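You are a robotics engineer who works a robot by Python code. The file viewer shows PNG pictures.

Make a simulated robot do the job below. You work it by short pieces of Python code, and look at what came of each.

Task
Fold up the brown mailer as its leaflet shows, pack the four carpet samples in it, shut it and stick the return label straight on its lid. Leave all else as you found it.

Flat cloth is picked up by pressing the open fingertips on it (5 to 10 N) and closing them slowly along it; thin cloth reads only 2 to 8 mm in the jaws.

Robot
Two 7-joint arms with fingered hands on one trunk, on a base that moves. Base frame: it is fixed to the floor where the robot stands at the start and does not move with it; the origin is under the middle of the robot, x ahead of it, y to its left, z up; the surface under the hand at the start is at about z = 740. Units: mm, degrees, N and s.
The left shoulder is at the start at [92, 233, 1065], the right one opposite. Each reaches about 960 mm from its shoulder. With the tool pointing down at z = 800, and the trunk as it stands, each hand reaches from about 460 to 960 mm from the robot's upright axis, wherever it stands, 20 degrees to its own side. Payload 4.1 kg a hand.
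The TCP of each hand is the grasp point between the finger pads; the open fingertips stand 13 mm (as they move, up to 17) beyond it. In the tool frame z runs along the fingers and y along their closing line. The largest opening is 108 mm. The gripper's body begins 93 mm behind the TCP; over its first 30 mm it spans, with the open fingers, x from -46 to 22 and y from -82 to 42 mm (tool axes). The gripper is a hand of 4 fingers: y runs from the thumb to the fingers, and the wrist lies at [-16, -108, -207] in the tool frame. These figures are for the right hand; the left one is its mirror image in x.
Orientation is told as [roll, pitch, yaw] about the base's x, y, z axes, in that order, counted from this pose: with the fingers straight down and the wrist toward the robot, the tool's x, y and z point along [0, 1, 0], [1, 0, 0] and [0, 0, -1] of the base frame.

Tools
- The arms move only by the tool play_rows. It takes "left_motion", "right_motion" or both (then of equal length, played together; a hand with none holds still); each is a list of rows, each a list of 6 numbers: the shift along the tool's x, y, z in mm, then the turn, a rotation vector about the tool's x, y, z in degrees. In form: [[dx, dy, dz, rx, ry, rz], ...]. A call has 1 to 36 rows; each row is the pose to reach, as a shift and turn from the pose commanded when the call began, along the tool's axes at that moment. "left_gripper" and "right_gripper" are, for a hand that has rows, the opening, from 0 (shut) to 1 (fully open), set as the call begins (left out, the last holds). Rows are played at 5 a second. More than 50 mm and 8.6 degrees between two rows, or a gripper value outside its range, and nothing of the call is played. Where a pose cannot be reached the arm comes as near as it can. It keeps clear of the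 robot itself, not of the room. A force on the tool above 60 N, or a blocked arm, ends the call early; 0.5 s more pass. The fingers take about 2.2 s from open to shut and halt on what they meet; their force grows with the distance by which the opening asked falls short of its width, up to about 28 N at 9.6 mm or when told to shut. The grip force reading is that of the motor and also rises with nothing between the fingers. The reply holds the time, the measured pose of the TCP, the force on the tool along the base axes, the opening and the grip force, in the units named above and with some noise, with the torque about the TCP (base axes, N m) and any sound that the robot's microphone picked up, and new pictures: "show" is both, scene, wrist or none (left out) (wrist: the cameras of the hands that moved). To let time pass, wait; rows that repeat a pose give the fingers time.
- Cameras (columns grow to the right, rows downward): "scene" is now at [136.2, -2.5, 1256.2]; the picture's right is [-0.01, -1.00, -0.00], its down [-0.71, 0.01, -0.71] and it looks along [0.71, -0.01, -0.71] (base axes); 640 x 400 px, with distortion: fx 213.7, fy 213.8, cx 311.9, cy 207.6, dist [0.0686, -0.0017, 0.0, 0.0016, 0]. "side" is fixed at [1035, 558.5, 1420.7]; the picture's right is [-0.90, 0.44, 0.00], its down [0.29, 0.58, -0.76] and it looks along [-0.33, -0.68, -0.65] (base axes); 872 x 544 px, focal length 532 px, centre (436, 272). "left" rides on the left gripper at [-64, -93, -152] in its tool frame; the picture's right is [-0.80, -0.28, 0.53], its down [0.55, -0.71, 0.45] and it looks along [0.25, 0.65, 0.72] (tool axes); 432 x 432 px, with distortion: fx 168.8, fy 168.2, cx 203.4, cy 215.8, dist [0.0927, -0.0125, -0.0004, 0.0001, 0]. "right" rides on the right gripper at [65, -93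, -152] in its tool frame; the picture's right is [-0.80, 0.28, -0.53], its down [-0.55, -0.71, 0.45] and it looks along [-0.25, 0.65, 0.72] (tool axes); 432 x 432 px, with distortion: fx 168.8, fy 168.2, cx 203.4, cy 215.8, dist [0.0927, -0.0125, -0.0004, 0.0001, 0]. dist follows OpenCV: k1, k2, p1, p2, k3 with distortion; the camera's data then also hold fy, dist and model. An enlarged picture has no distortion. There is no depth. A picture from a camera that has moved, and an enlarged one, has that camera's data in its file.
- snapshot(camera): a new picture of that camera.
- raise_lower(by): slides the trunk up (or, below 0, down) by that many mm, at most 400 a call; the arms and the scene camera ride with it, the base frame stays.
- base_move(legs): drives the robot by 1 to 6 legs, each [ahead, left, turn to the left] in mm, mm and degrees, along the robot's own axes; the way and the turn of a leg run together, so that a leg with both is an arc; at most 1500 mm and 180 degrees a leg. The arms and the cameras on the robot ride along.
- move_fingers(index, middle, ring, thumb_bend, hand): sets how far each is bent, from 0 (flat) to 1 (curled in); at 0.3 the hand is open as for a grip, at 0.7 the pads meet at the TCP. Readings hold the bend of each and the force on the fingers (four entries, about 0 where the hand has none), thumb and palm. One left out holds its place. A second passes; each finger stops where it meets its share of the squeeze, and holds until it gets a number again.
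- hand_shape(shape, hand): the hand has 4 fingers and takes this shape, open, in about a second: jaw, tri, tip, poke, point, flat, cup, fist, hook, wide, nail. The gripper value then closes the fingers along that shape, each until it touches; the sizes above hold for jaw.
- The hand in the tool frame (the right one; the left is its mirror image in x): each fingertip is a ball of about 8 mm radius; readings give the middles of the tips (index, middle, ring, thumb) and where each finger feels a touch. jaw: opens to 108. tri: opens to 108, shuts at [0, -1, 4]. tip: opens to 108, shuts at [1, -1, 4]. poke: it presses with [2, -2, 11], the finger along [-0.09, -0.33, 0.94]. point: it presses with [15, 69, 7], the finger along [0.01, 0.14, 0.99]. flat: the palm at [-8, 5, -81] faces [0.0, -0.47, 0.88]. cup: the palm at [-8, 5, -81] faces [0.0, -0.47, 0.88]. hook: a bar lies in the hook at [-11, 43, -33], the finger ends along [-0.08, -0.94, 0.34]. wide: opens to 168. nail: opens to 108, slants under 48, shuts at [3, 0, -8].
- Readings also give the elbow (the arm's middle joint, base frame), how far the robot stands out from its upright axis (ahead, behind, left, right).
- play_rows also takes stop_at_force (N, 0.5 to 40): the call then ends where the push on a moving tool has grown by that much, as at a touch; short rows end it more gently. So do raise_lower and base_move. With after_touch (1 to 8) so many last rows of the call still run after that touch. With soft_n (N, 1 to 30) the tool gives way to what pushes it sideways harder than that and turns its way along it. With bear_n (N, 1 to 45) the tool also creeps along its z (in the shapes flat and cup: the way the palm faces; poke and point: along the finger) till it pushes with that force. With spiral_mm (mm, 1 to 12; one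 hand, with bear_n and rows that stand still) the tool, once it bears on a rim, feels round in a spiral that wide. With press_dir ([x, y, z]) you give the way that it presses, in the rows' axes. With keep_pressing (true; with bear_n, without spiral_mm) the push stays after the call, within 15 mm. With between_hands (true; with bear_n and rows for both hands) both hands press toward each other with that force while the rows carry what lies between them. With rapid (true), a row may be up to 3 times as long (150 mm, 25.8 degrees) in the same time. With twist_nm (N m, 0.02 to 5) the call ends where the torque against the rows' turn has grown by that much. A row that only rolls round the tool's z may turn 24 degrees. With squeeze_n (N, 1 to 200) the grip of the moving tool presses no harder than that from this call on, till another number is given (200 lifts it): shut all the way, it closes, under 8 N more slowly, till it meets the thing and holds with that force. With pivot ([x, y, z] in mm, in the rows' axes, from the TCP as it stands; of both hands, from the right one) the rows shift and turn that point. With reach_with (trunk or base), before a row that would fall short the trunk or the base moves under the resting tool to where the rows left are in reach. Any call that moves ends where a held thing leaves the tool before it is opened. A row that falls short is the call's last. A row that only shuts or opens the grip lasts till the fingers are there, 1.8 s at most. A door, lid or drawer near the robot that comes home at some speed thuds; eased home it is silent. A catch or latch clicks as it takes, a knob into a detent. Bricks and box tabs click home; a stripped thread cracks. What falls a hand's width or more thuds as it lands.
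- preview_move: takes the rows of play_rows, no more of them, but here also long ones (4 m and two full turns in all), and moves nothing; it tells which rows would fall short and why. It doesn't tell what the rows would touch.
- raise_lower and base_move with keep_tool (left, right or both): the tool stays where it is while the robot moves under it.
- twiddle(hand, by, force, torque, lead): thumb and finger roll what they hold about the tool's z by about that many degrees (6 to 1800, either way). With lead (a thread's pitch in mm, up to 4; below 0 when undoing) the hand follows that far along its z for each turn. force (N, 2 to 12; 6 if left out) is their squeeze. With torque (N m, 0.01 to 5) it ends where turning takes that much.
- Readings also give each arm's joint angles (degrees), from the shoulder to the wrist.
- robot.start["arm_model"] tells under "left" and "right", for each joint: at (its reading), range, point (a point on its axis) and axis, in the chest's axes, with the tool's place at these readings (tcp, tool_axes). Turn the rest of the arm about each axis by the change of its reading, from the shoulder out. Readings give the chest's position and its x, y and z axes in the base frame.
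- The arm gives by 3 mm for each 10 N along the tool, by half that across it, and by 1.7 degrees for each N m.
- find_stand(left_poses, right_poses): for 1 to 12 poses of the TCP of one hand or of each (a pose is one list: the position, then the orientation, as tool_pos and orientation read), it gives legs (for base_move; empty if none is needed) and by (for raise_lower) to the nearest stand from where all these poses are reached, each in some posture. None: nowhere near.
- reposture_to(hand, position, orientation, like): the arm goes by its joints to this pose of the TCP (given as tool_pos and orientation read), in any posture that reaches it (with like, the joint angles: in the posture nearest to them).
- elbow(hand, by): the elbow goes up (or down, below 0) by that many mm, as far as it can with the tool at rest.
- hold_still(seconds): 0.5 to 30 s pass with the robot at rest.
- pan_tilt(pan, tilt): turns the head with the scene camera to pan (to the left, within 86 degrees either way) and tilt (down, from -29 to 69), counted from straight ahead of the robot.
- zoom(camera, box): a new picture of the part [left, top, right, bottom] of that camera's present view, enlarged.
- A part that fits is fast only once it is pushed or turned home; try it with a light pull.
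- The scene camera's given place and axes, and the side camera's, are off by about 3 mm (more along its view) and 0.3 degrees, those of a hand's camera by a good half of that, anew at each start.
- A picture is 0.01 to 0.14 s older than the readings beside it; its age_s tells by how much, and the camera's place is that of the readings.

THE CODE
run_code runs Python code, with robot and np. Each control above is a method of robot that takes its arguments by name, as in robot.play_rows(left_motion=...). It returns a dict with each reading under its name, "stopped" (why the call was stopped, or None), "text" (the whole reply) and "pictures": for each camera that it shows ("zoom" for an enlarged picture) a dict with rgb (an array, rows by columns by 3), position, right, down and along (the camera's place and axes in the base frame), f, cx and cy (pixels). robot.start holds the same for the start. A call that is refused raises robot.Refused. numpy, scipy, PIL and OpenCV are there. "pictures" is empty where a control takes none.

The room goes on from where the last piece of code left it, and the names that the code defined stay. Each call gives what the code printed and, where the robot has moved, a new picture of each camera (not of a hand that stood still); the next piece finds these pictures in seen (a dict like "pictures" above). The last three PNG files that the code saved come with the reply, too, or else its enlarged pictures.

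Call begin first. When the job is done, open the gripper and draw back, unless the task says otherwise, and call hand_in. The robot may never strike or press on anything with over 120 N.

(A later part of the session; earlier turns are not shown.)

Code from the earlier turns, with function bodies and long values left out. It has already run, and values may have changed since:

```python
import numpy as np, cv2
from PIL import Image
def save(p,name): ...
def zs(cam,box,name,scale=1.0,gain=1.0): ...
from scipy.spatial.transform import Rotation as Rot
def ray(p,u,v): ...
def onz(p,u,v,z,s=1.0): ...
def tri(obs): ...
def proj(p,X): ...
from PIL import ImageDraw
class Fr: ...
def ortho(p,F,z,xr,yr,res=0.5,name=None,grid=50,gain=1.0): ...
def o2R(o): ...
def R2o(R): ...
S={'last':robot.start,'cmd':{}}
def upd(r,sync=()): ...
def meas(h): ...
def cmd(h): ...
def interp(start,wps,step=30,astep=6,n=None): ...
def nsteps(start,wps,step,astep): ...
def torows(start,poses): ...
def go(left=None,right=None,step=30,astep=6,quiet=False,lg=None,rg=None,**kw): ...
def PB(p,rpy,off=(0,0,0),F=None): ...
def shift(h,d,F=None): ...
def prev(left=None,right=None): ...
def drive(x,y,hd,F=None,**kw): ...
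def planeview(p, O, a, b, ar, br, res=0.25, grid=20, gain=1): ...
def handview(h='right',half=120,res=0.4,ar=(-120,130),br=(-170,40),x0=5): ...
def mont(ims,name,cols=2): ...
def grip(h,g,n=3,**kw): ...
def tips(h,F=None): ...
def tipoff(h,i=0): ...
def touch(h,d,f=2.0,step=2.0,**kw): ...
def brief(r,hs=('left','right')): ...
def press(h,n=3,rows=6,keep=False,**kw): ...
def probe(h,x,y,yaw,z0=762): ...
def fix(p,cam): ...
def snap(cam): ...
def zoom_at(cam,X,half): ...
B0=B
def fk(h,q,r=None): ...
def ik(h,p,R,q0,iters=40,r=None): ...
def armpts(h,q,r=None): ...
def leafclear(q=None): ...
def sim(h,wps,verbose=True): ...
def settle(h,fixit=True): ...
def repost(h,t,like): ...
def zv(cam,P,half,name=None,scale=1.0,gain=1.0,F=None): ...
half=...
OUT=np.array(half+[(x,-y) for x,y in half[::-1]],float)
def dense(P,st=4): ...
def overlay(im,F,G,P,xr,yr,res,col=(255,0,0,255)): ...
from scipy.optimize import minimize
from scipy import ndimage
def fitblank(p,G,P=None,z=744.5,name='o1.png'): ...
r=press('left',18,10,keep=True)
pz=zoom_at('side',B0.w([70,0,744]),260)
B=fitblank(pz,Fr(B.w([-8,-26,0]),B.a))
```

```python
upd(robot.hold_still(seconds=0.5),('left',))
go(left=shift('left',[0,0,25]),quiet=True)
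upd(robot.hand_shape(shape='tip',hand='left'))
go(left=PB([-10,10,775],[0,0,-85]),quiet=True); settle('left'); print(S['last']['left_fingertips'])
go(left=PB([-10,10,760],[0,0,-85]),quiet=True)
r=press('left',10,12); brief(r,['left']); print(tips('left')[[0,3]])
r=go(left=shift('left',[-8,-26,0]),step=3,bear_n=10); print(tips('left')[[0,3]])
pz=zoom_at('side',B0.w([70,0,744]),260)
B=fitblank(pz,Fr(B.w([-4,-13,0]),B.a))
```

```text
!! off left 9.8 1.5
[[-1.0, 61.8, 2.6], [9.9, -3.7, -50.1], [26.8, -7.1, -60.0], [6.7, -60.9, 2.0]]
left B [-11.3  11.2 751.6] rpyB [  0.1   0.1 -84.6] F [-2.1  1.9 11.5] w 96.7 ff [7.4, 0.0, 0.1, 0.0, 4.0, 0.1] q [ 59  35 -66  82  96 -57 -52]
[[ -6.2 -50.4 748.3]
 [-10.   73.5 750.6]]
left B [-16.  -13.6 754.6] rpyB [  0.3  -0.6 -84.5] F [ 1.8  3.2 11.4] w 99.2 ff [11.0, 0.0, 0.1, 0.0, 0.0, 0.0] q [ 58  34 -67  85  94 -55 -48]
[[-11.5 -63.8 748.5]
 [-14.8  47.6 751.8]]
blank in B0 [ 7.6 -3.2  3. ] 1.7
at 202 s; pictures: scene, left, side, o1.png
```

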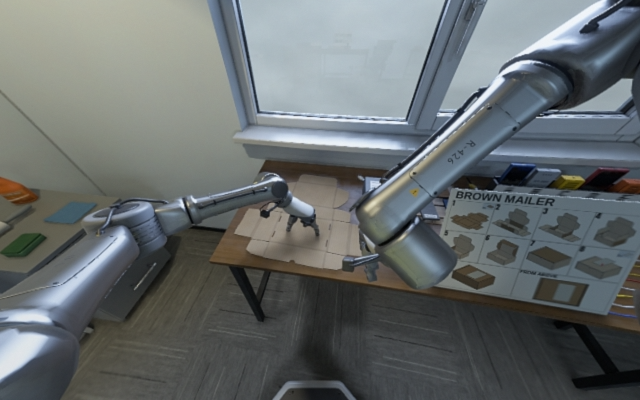

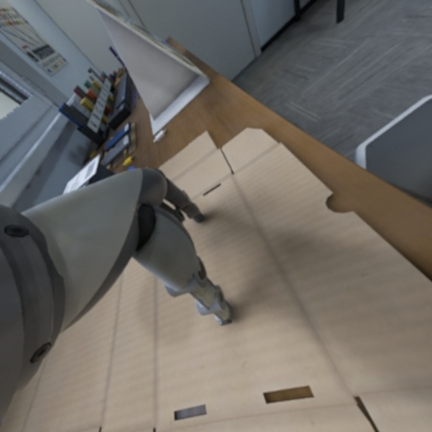

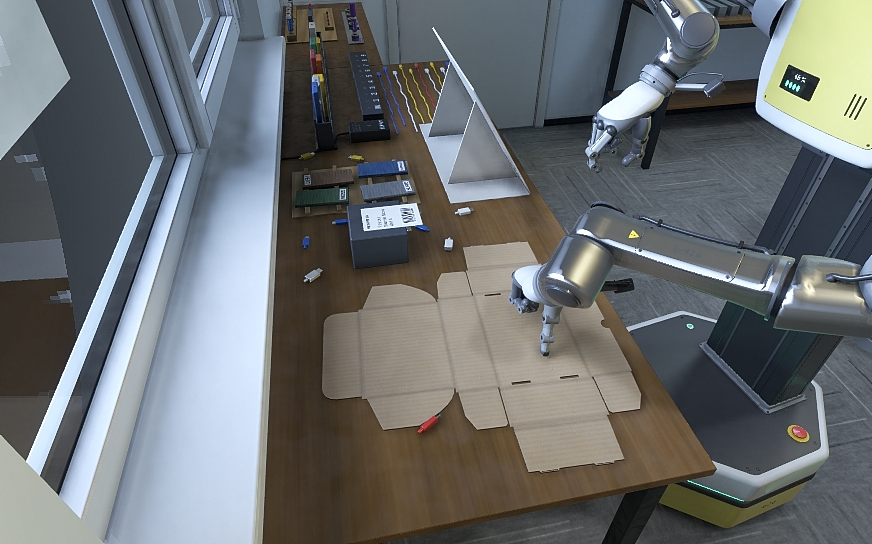

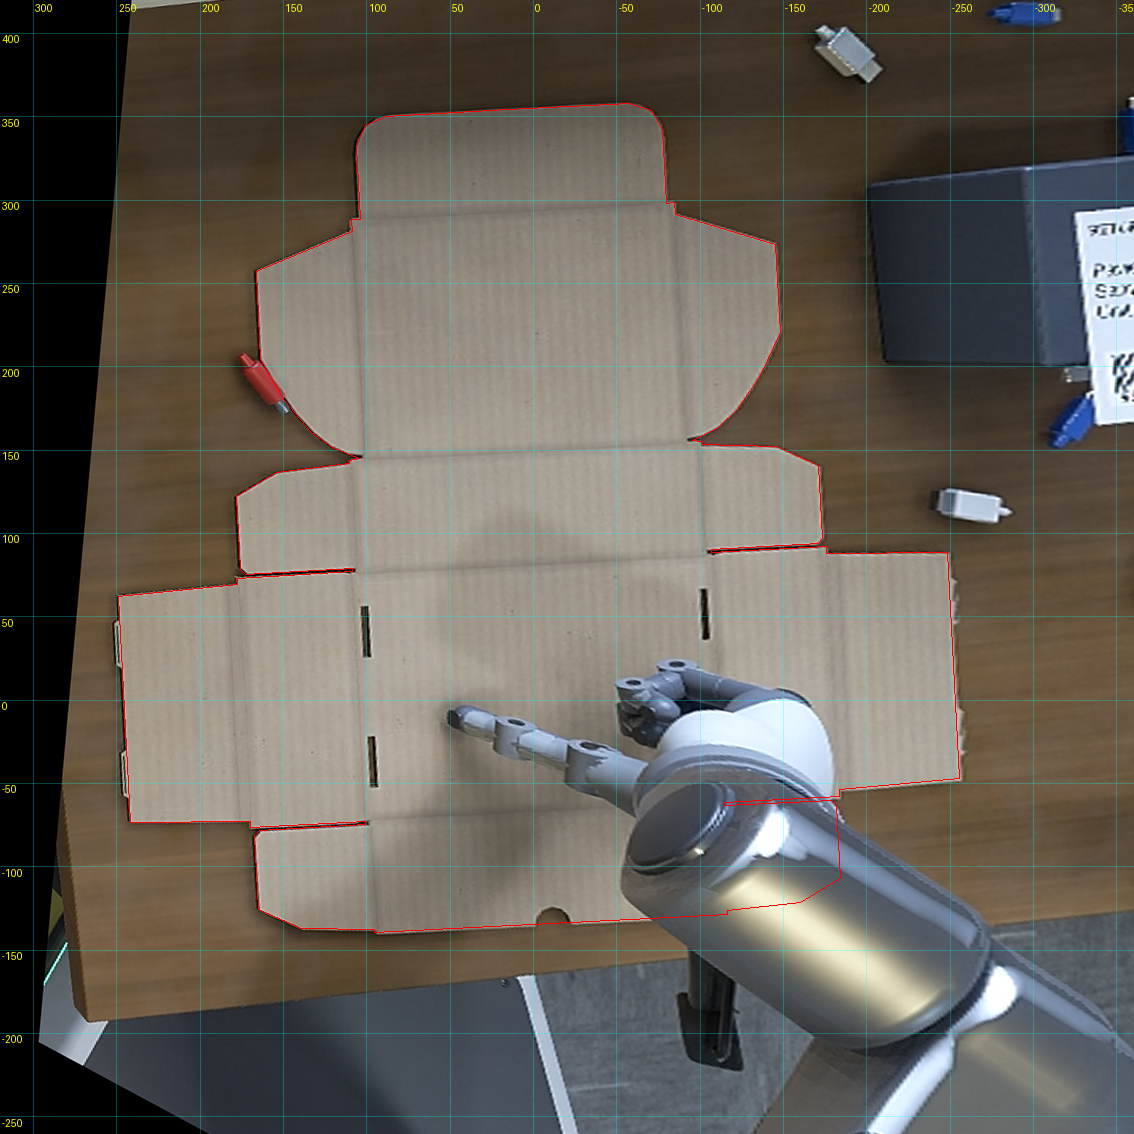

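```python
def unload(h,up=25):
    upd(robot.hold_still(seconds=0.5),(h,))
    r=robot.play_rows(**{h+'_motion':torows(cmd(h),interp(cmd(h),[shift(h,[0,0,up])],10))}); upd(r); upd(robot.hold_still(seconds=0.6),(h,))
unload('left',40)
upd(robot.hand_shape(shape='flat',hand='left')); upd(robot.hold_still(seconds=1)); print(S['last']['left_fingertips'])
mo=tipoff('left',1)
go(left=PB([0,0,775],[0,-5,-85],mo),quiet=True); settle('left')
go(left=PB([0,0,757],[0,-5,-85],mo),quiet=True)
pd=lambda h,d=(0,0,-1): [float(v) for v in cmd(h)[1].T@(B.R@np.array(d,float))]
r=press('left',6,12,press_dir=pd('left')); brief(r,['left']); print(tips('left'))
r=go(left=shift('left',[-6,-24,0]),step=3,bear_n=6,press_dir=pd('left')); print(tips('left'))
pz=zoom_at('side',B0.w([70,0,744]),260)
B=fitblank(pz,Fr(B.w([-4,-13,0]),B.a))
```

```text
[[-11.8, 101.3, -21.6], [11.6, 114.9, -21.0], [36.1, 104.7, -26.0], [-13.9, 54.3, -30.2]]
left B [-21.5 111.3 716.9] rpyB [ -0.1  -5.5 -84.8] F [0.5 1.4 5.1] w 0.2 ff [0.0, 0.2, 0.0, 0.0, 5.1, 0.0] q [ 52  40 -58  73 106 -62 -72]
[[-25.5  11.2 750.1]
 [ -0.1   1.3 750.8]
 [ 23.6  13.3 752.8]
 [-31.5  58.4 753.6]]
left B [-27.   88.1 717.1] rpyB [ -0.1  -5.5 -84.8] F [0.7 1.1 5.3] w 103.8 ff [0.0, 0.3, 0.0, 0.1, 5.3, 0.0] q [ 52  40 -59  77 104 -60 -68]
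[[-29.6 -13.4 753.3]
 [ -4.3 -22.9 749.9]
 [ 18.1  -9.9 753. ]
 [-36.7  37.2 752.5]]
blank in B0 [ 7.3 -6.5  3.2] 1.69
at 218 s; pictures: scene, left, side, o1.png
```

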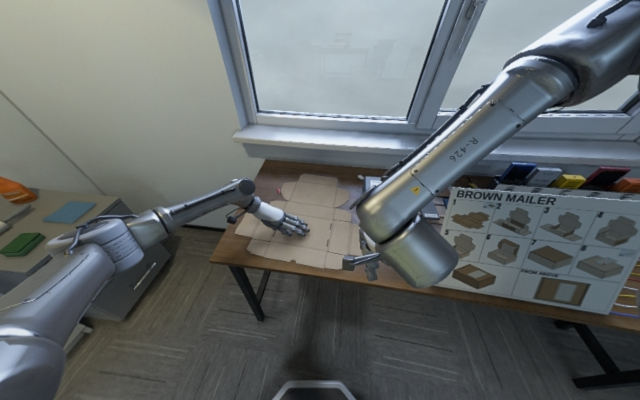

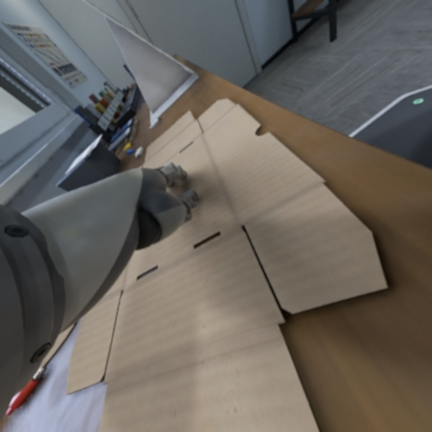

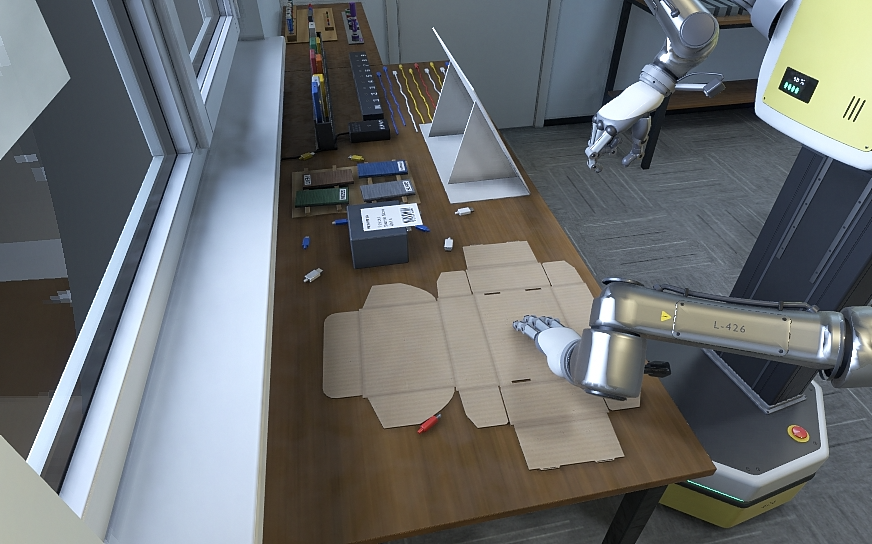

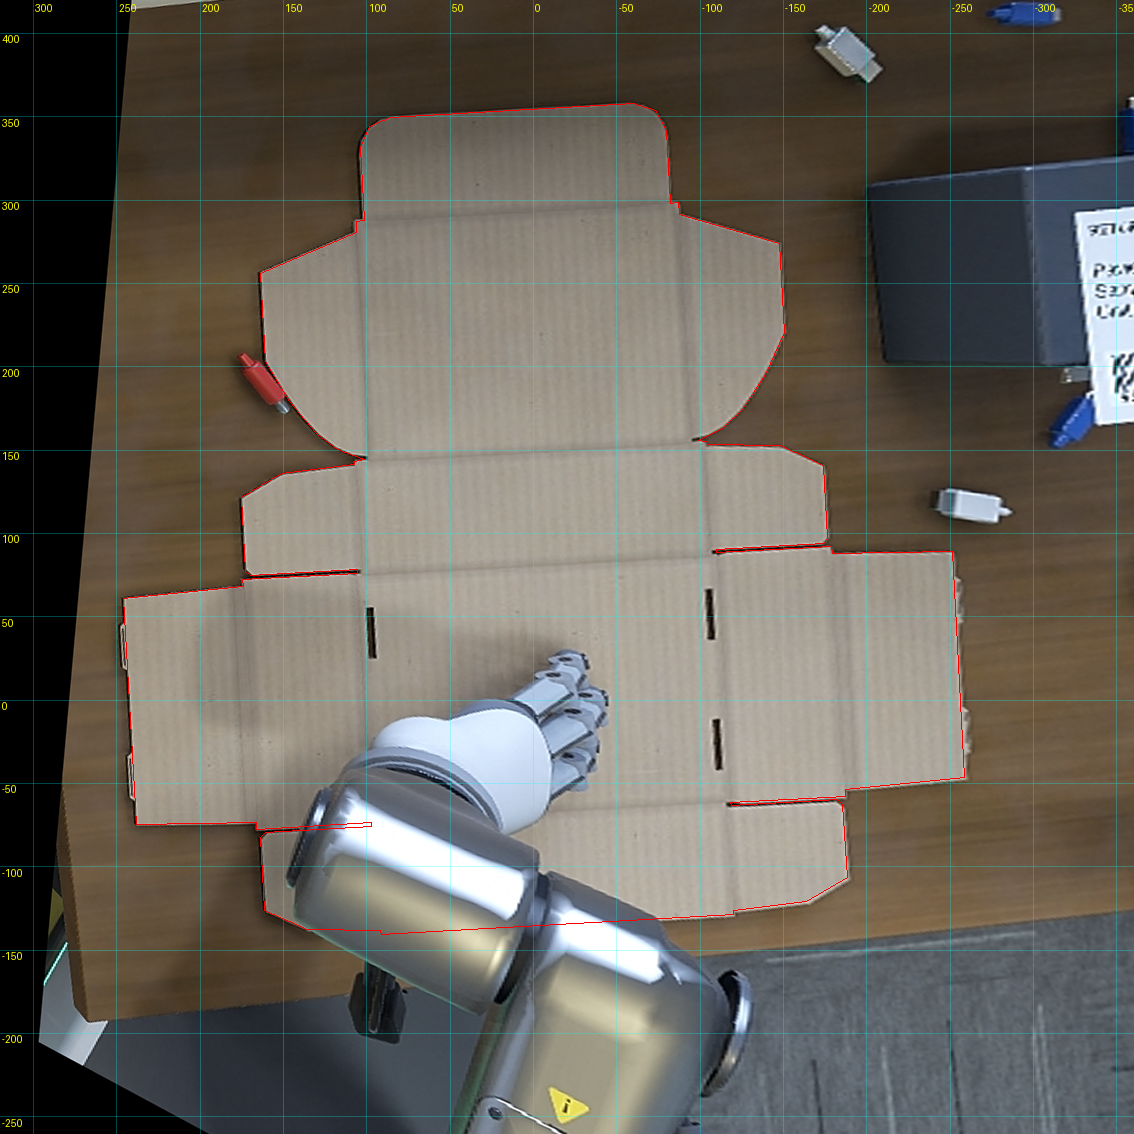

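```python
unload('left',20)
go(left=PB([0,0,770],[0,6,-85],mo),quiet=True); settle('left')
go(left=PB([0,0,757],[0,6,-85],mo),quiet=True)
r=press('left',6,12,press_dir=pd('left')); brief(r,['left']); print(tips('left'))
r=go(left=shift('left',[-6,-22,0]),step=3,bear_n=6,press_dir=pd('left')); print(tips('left'))
pz=zoom_at('side',B0.w([70,0,744]),260)
B=fitblank(pz,Fr(B.w([-4,-13,0]),B.a))
```

```text
left B [-18.2 114.9 734.5] rpyB [  0.    4.7 -85. ] F [-0.6 -1.4  5.5] w 103.8 ff [0.0, 5.1, 0.0, 0.0, 0.0, 0.0] q [ 56  41 -63  80  97 -62 -59]
[[-20.8   8.6 752.2]
 [  2.1  -1.  748.9]
 [ 27.   12.  751.8]
 [-27.5  58.2 760.5]]
left B [-23.9  91.8 735.5] rpyB [ -0.    4.6 -84.7] F [0.4 1.8 5.5] w 103.8 ff [0.0, 5.6, 0.0, 0.0, 0.0, 0.1] q [ 56  41 -64  83  94 -61 -55]
[[-26.  -14.6 753.4]
 [ -2.  -24.4 748.5]
 [ 21.8 -10.9 753. ]
 [-32.9  35.  761.6]]
blank in B0 [  5.5 -12.8   3.5] 1.44
at 228 s; pictures: scene, left, side, o1.png
```

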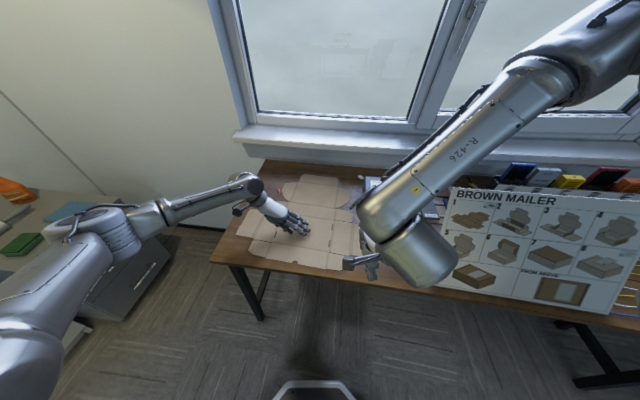

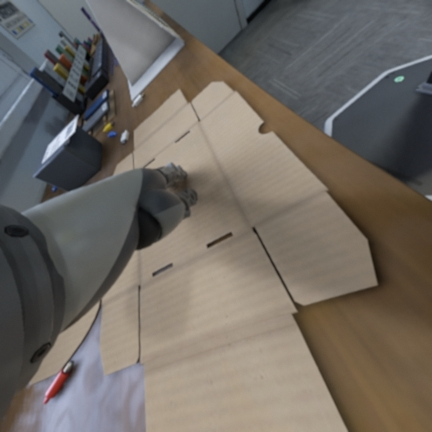

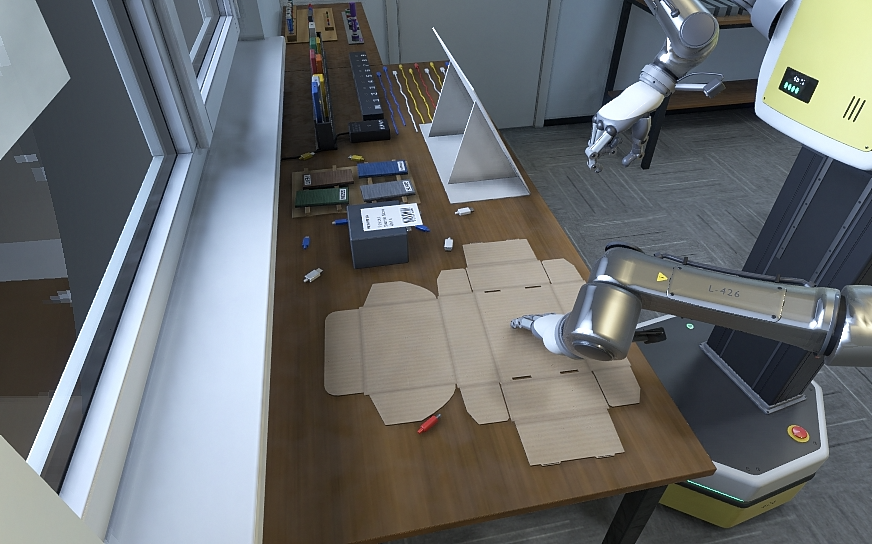

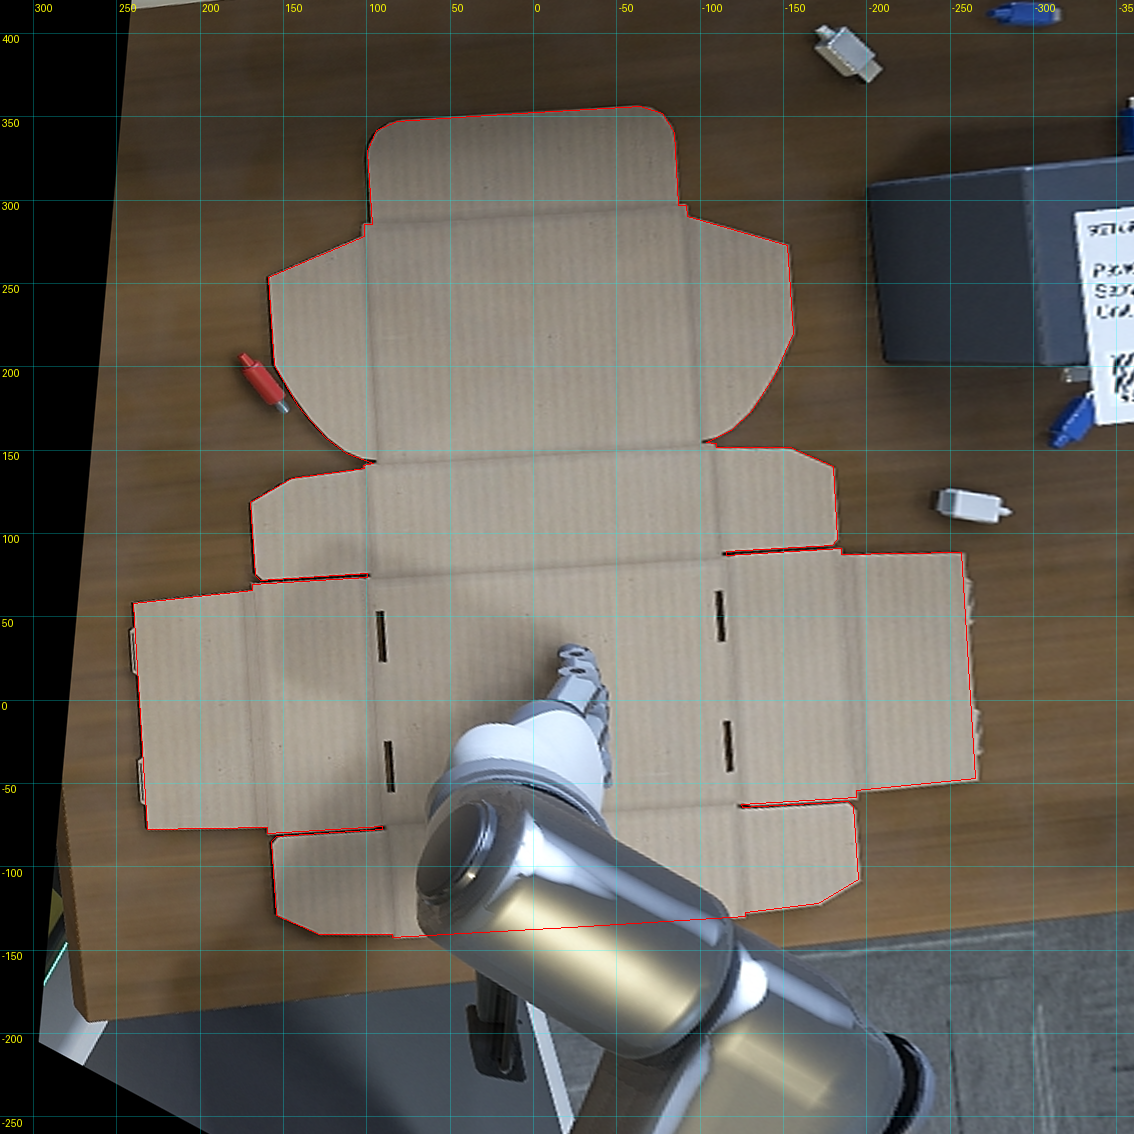

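```python
r=press('left',20,12,keep=True,press_dir=pd('left')); brief(r,['left']); print(tips('left'))
to=tipoff('right',3)
go(right=[PB([-160,-28,800],[0,-4,5],to)],quiet=True); settle('right')
go(right=PB([-153,-28,756],[0,-4,5],to),quiet=True)
r=press('right',2,10,press_dir=pd('right')); print(tips('right')[[0,3]].ravel())
r=go(right=shift('right',[5,0,0]),step=1,bear_n=2,press_dir=pd('right'),quiet=True); print(tips('right')[[0,3]].ravel(),np.array(r['right_force'])@B.R)
r=press('right',7,10,press_dir=pd('right',(1,0,0))); print(tips('right')[[0,3]].ravel(),np.array(r['right_force'])@B.R)
zv('left',[-135,-28,750],50,'a.png',1.6)
r=go(right=shift('right',[0,0,8]),step=0.7,bear_n=7,press_dir=pd('right',(1,0,0)),quiet=True); print(tips('right')[[0,3]].ravel(),np.array(r['right_force'])@B.R,r['right_finger forces'])
zv('left',[-135,-28,750],50,'b.png',1.6)
```

```text
left B [-21.2  98.2 727.6] rpyB [  0.6   1.5 -85.4] F [-1.8  2.9 19.2] w 0.1 ff [1.6, 18.9, 0.0, 0.0, 0.0, 0.0] q [ 54  40 -62  81  97 -60 -60]
[[-26.1  -5.8 749.8]
 [ -0.3 -17.1 747.1]
 [ 22.   -5.  751.6]
 [-31.4  43.1 756.5]]
[ -91.6  -21.2  751.4 -151.8  -28.8  749. ]
[ -86.8  -20.3  751.8 -148.9  -28.7  748.9] [-1.2  0.1  3.3]
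[ -87.4  -21.2  753.6 -148.2  -28.5  749.8] [-8.5  1.3  1.6]
[ -86.2  -22.6  757.3 -147.3  -29.1  754.9] [-7.8 -0.5 -0.1] [0.0, 0.0, 0.1, 0.0, 7.0, 0.0]
at 246 s; pictures: scene, right, left, side, a.png, b.png
```

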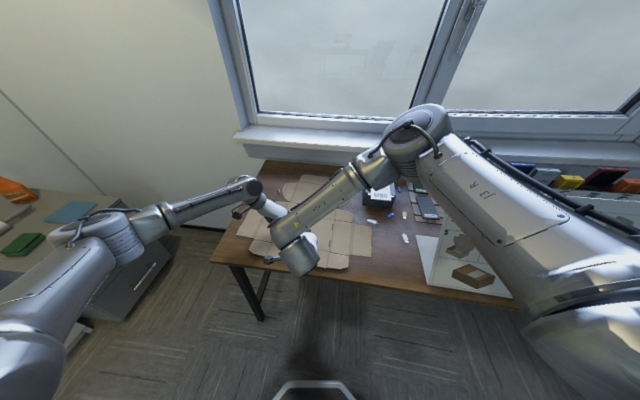

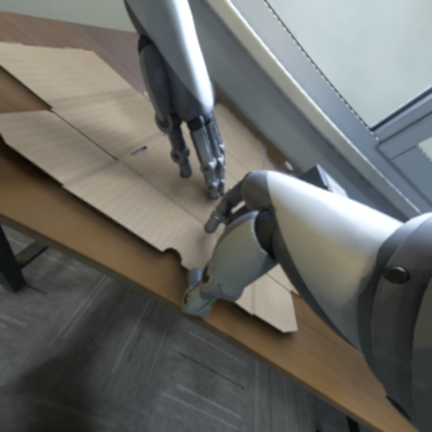

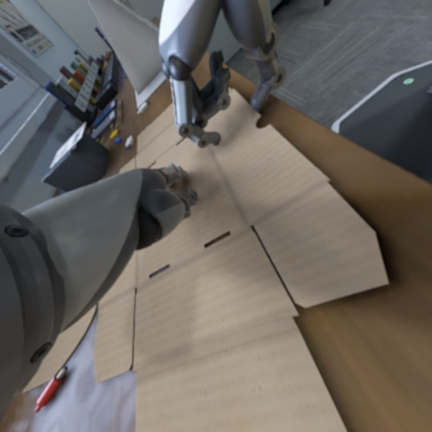

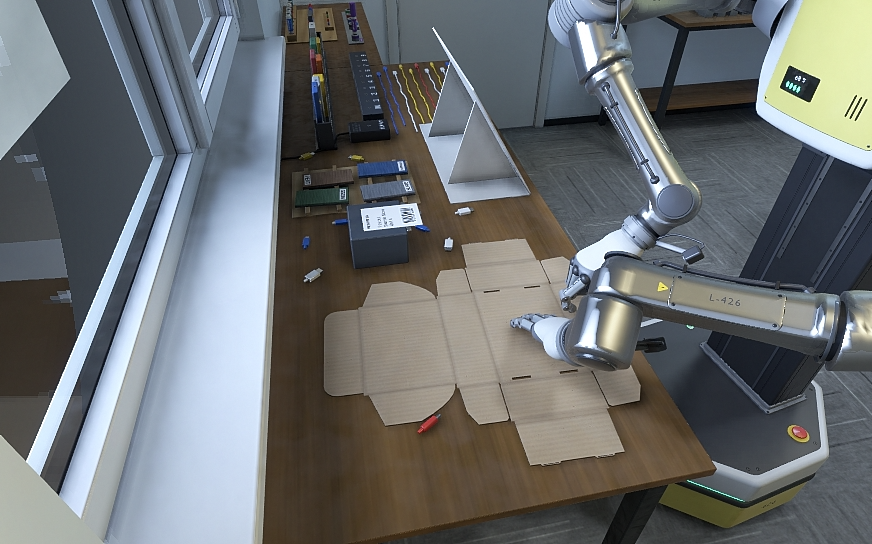

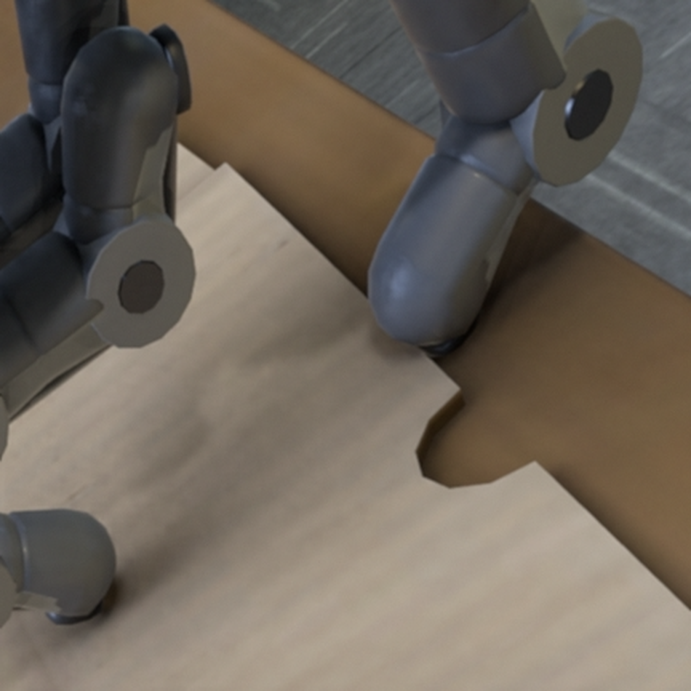

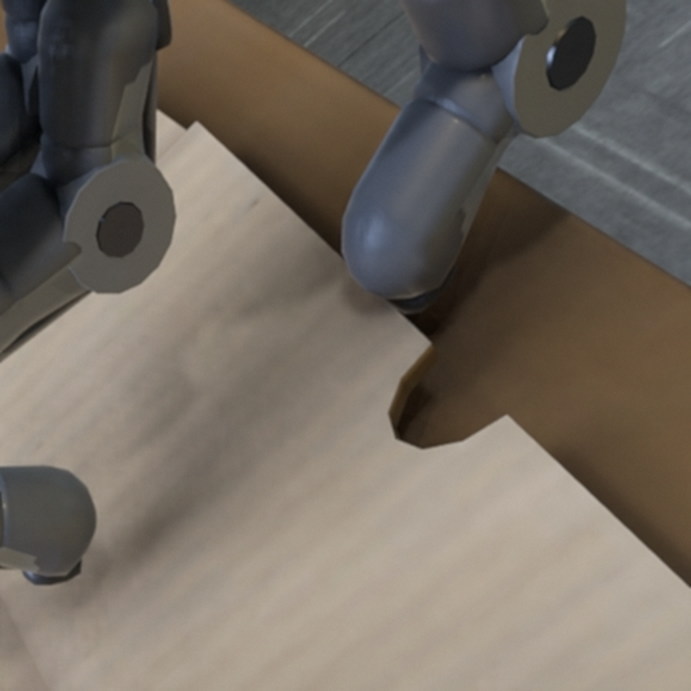

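```python
ZC=743.0
def rot_about(pose,pt,axis,deg,F=None,rfrac=1.0,off=(0,0,0)):
    F=F or B
    p,R=pose; c=F.w(pt); ax=F.R@np.array(axis,float); off=np.array(off,float)
    M=Rot.from_rotvec(ax*np.radians(deg)).as_matrix(); M2=Rot.from_rotvec(ax*np.radians(deg*rfrac)).as_matrix()
    q=c+M@(p+R@off-c); R2=M2@R
    return (q-R2@off,R2)
th=5
for k in range(4):
    st=cmd('right'); wps=[rot_about(st,[-75,0,ZC],[0,1,0],a,rfrac=0.7,off=tipoff('right',3)+[0,4,7]) for a in np.arange(1,9.1,1)]
    m=np.radians(th+4.5)
    r=go(right=wps,bear_n=6,press_dir=pd('right',(np.cos(m),0,-np.sin(m))),quiet=True); th+=9
    print(th,tips('right')[[0,3]].ravel(),np.array(r['right_force'])@B.R,r['right_finger forces'],np.array(r['left_force'])@B.R)
    if r['right_finger forces'][4]<1.5: break
zv('left',[-120,-28,770],70,'b.png',1.6)
```

```text
14 [ -78.8  -22.1  762.4 -138.3  -27.9  766.5] [-0.7 -0.3 -1. ] [0.1, 0.1, 0.1, 0.0, 0.0, 0.0] [ 0.3 -0.6 20.3]
at 248 s; pictures: scene, right, side, b.png
```

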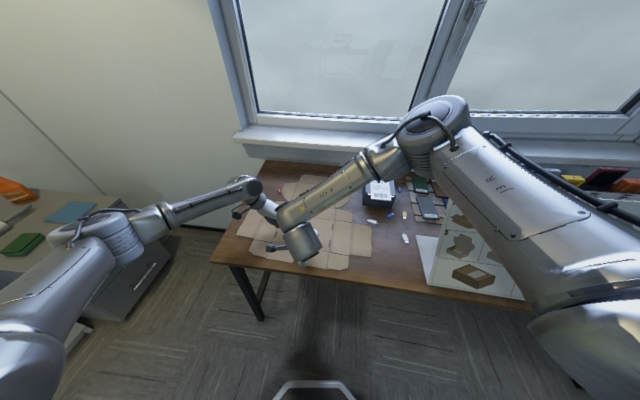

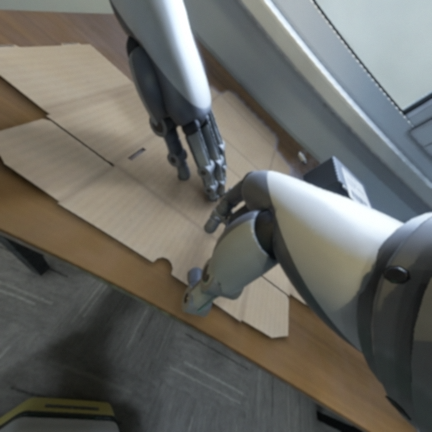

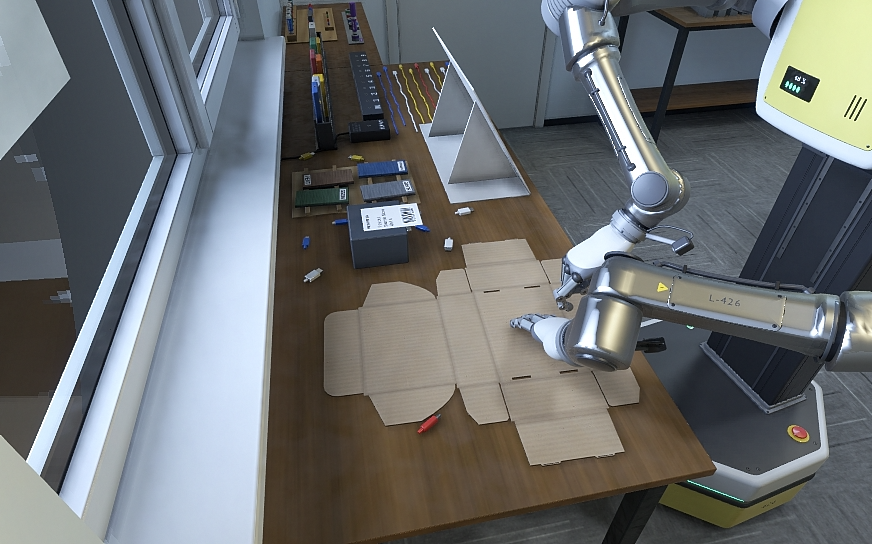

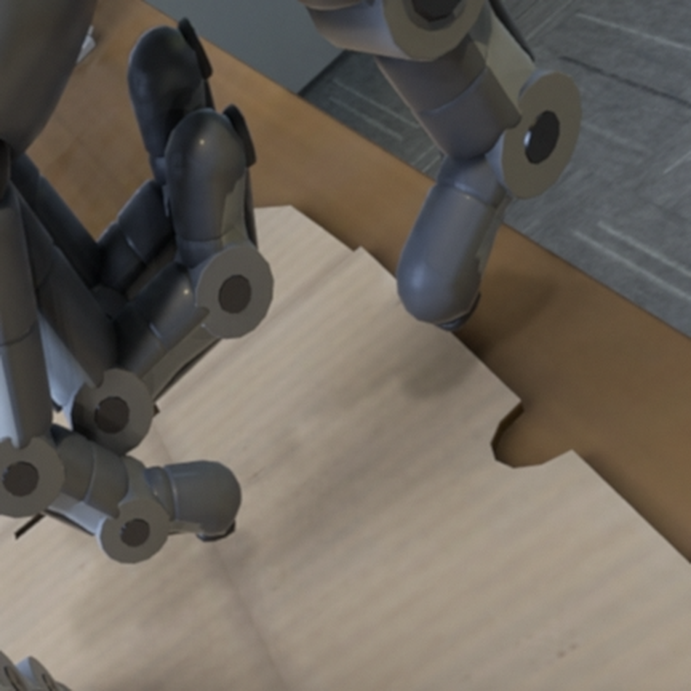

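```python
go(right=[shift('right',[-18,0,5]),PB([-154,-28,757],[0,-6,5],to)],quiet=True); settle('right')
r=press('right',3,10,press_dir=pd('right')); print(tips('right')[[0,3]].ravel())
r=go(right=shift('right',[5,0,0]),step=1,bear_n=3,press_dir=pd('right'),quiet=True); print(tips('right')[[0,3]].ravel(),np.array(r['right_force'])@B.R)
st=cmd('right'); no=tipoff('right',3)+[0,4,7]; n0=B.l(st[0]+st[1]@no); print(n0)
wps=[st]*8
for a in np.r_[np.arange(0.7,8,0.7),np.arange(9,31,1.5)]:
    m=np.radians(a); wps.append(PB(n0+[67*(1-np.cos(m)),0,67*np.sin(m)],[0,-6-min(a,10),5],no))
r=go(right=wps,bear_n=9,press_dir=pd('right',(1,0,0)),keep_pressing=True); print(len(wps),tips('right')[[0,3]].ravel())
zv('left',[-120,-28,770],70,'b.png',1.6)
```

```text
[ -92.2  -21.6  752.7 -152.5  -27.8  748.4]
[ -87.9  -22.   752.8 -149.8  -28.8  748.5] [-1.4 -0.   3.9]
[-145.1  -28.4  742. ]
right B [-87.4 -23.8 784.6] rpyB [ -0.2 -16.1   4.9] F [-0.6  0.2  0.4] w 43.7 ff [0.0, 0.0, 0.0, 0.0, 0.0, 0.1] q [  96   13 -114  103 -142   82  -43]
34 [ -60.6  -21.8  799.6 -118.6  -27.7  785.5]
at 262 s; pictures: scene, right, side, b.png
```

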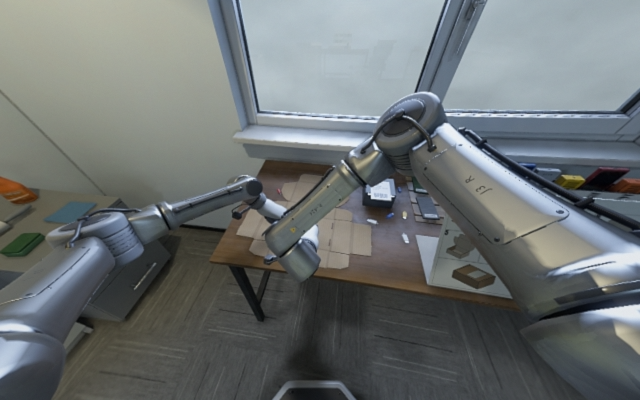

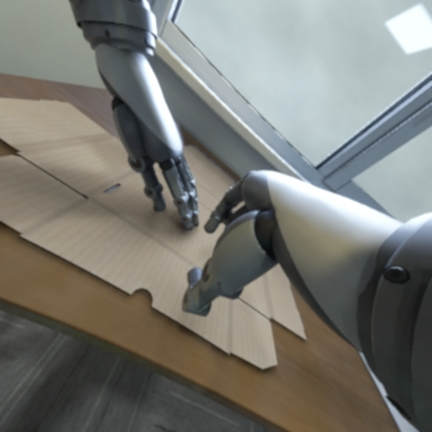

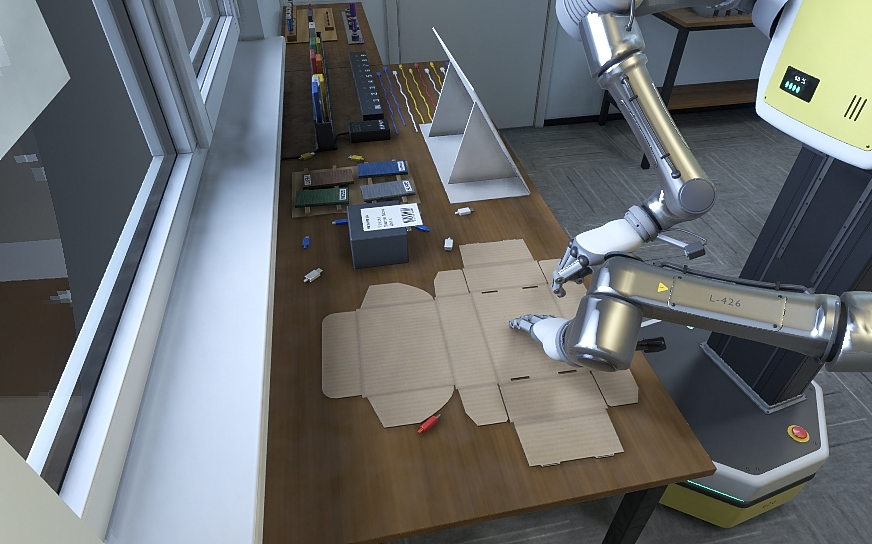

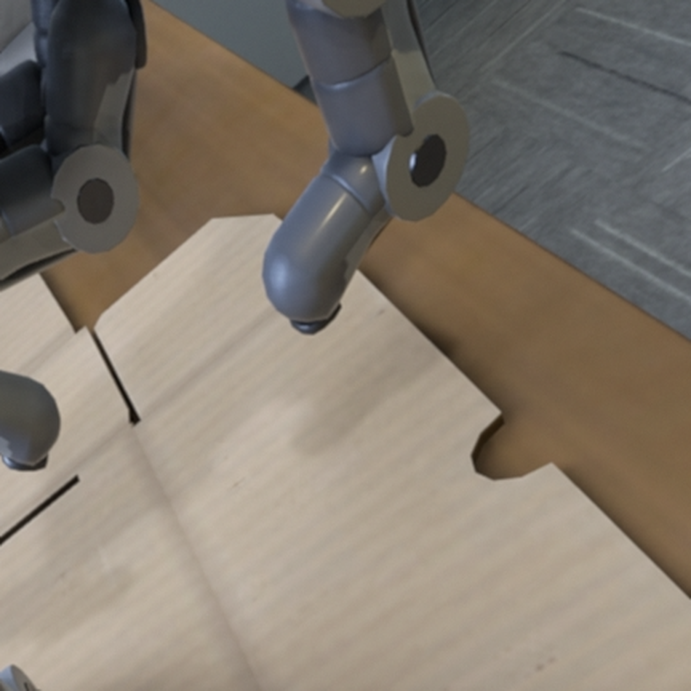

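```python
def Hinge(pt,axis,deg):
    M=np.eye(4); R=Rot.from_rotvec(np.array(axis,float)*np.radians(deg)).as_matrix(); M[:3,:3]=R; M[:3,3]=np.array(pt)-R@np.array(pt); return M
A0=dict(f=0,b=0,lid=0,tuck=0,eFL=0,eFR=0,eBL=0,eBR=0,sL=0,sR=0,tL=0,tR=0,iL=0,iR=0,wL=0,wR=0)
def panels(A):
    A={**A0,**A}; z=ZC; P={}
    def add(n,M,pts): 
        q=np.array([(x,y,z+1.5,1) for x,y in pts])@M.T; P[n]=q[:,:3]
    I=np.eye(4); add('base',I,[(-75,-108),(-75,108),(74,108),(74,-108)])
    Mf=Hinge([-75,0,z],[0,1,0],A['f']); add('f',Mf,[(-75,-106),(-75,106),(-142,106),(-142,11),(-131,0),(-142,-11),(-142,-106)])
    Mb=Hinge([74,0,z],[0,-1,0],A['b']); add('b',Mb,[(74,-106),(74,106),(142,106),(142,-106)])
    Ml=Mb@Hinge([142,0,z],[0,-1,0],A['lid']); add('lid',Ml,[(142,-97),(142,97),(286,97),(286,-97)])
    Mt=Ml@Hinge([286,0,z],[0,-1,0],A['tuck']); add('tuck',Mt,[(286,-92),(286,92),(330,92),(342,86),(347,73),(347,-73),(342,-86),(330,-92)])
    for s,c in ((1,'L'),(-1,'R')):
        ax=[s,0,0]; m=lambda pts:[(x,s*y) for x,y in pts]
        add('eF'+c,Mf@Hinge([0,s*106,z],ax,A['eF'+c]),m([(-140,106),(-137,150),(-124,175),(-80,175),(-77,172),(-77,106)]))
        add('eB'+c,Mb@Hinge([0,s*106,z],ax,A['eB'+c]),m([(140,106),(137,150),(124,175),(80,175),(77,172),(77,106)]))
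        add('w'+c,Ml@Hinge([0,s*97,z],ax,A['w'+c]),m([(143,97),(150,116),(160,128),(180,143),(205,156),(258,156),(279,97)]))
        Ms=Hinge([0,s*108.5,z],ax,A['s'+c]); add('s'+c,Ms,m([(-75,108.5),(-75,176.5),(75,176.5),(75,108.5)]))
        M2=Ms@Hinge([0,s*176.5,z],ax,A['t'+c]); add('t'+c,M2,m([(-71,176.5),(-71,183.5),(71,183.5),(71,176.5)]))
        M3=M2@Hinge([0,s*183.5,z],ax,A['i'+c]); add('i'+c,M3,m([(-71,183.5),(-68,249),(68,249),(71,183.5)]))
    return P
def draw(p,A,name=None,scale=1.0,F=None,only=None,gain=1.0,col=(255,0,0,200)):
    F=F or B
    im=Image.fromarray(np.clip(p['rgb']*float(gain),0,255).astype(np.uint8))
    if scale!=1: im=im.resize((int(im.width*scale),int(im.height*scale)),Image.LANCZOS)
    d=ImageDraw.Draw(im,'RGBA')
    for n,Q in panels(A).items():
        if only and n not in only: continue
        Q=np.vstack([Q,Q[:1]]); Q=np.concatenate([np.linspace(a,b,6) for a,b in zip(Q[:-1],Q[1:])])
        Wd=F.w(Q)
        if (((Wd-p['position'])@np.array(p['along']))<20).any(): continue
        uv=(proj(p,Wd)+.5)*scale-.5; d.line([tuple(x) for x in uv],fill=col,width=1)
    if name: im.save(name)
    return im
upd(robot.hold_still(seconds=0.5),('right',))
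go(right=shift('right',[-40,-40,50]),quiet=True)
pz=zoom_at('side',B0.w([70,0,744]),260); B=fitblank(pz,B)
pl=zoom_at('left',B.w([-100,80,745]),90); draw(pl,{},'a.png',2)
pr=zoom_at('right',B.w([-110,0,745]),120); draw(pr,{},'b.png',2)
```

```text
blank in B0 [  9.9 -12.    4.2] 1.22
at 264 s; pictures: scene, right, side, o1.png, a.png, b.png
```

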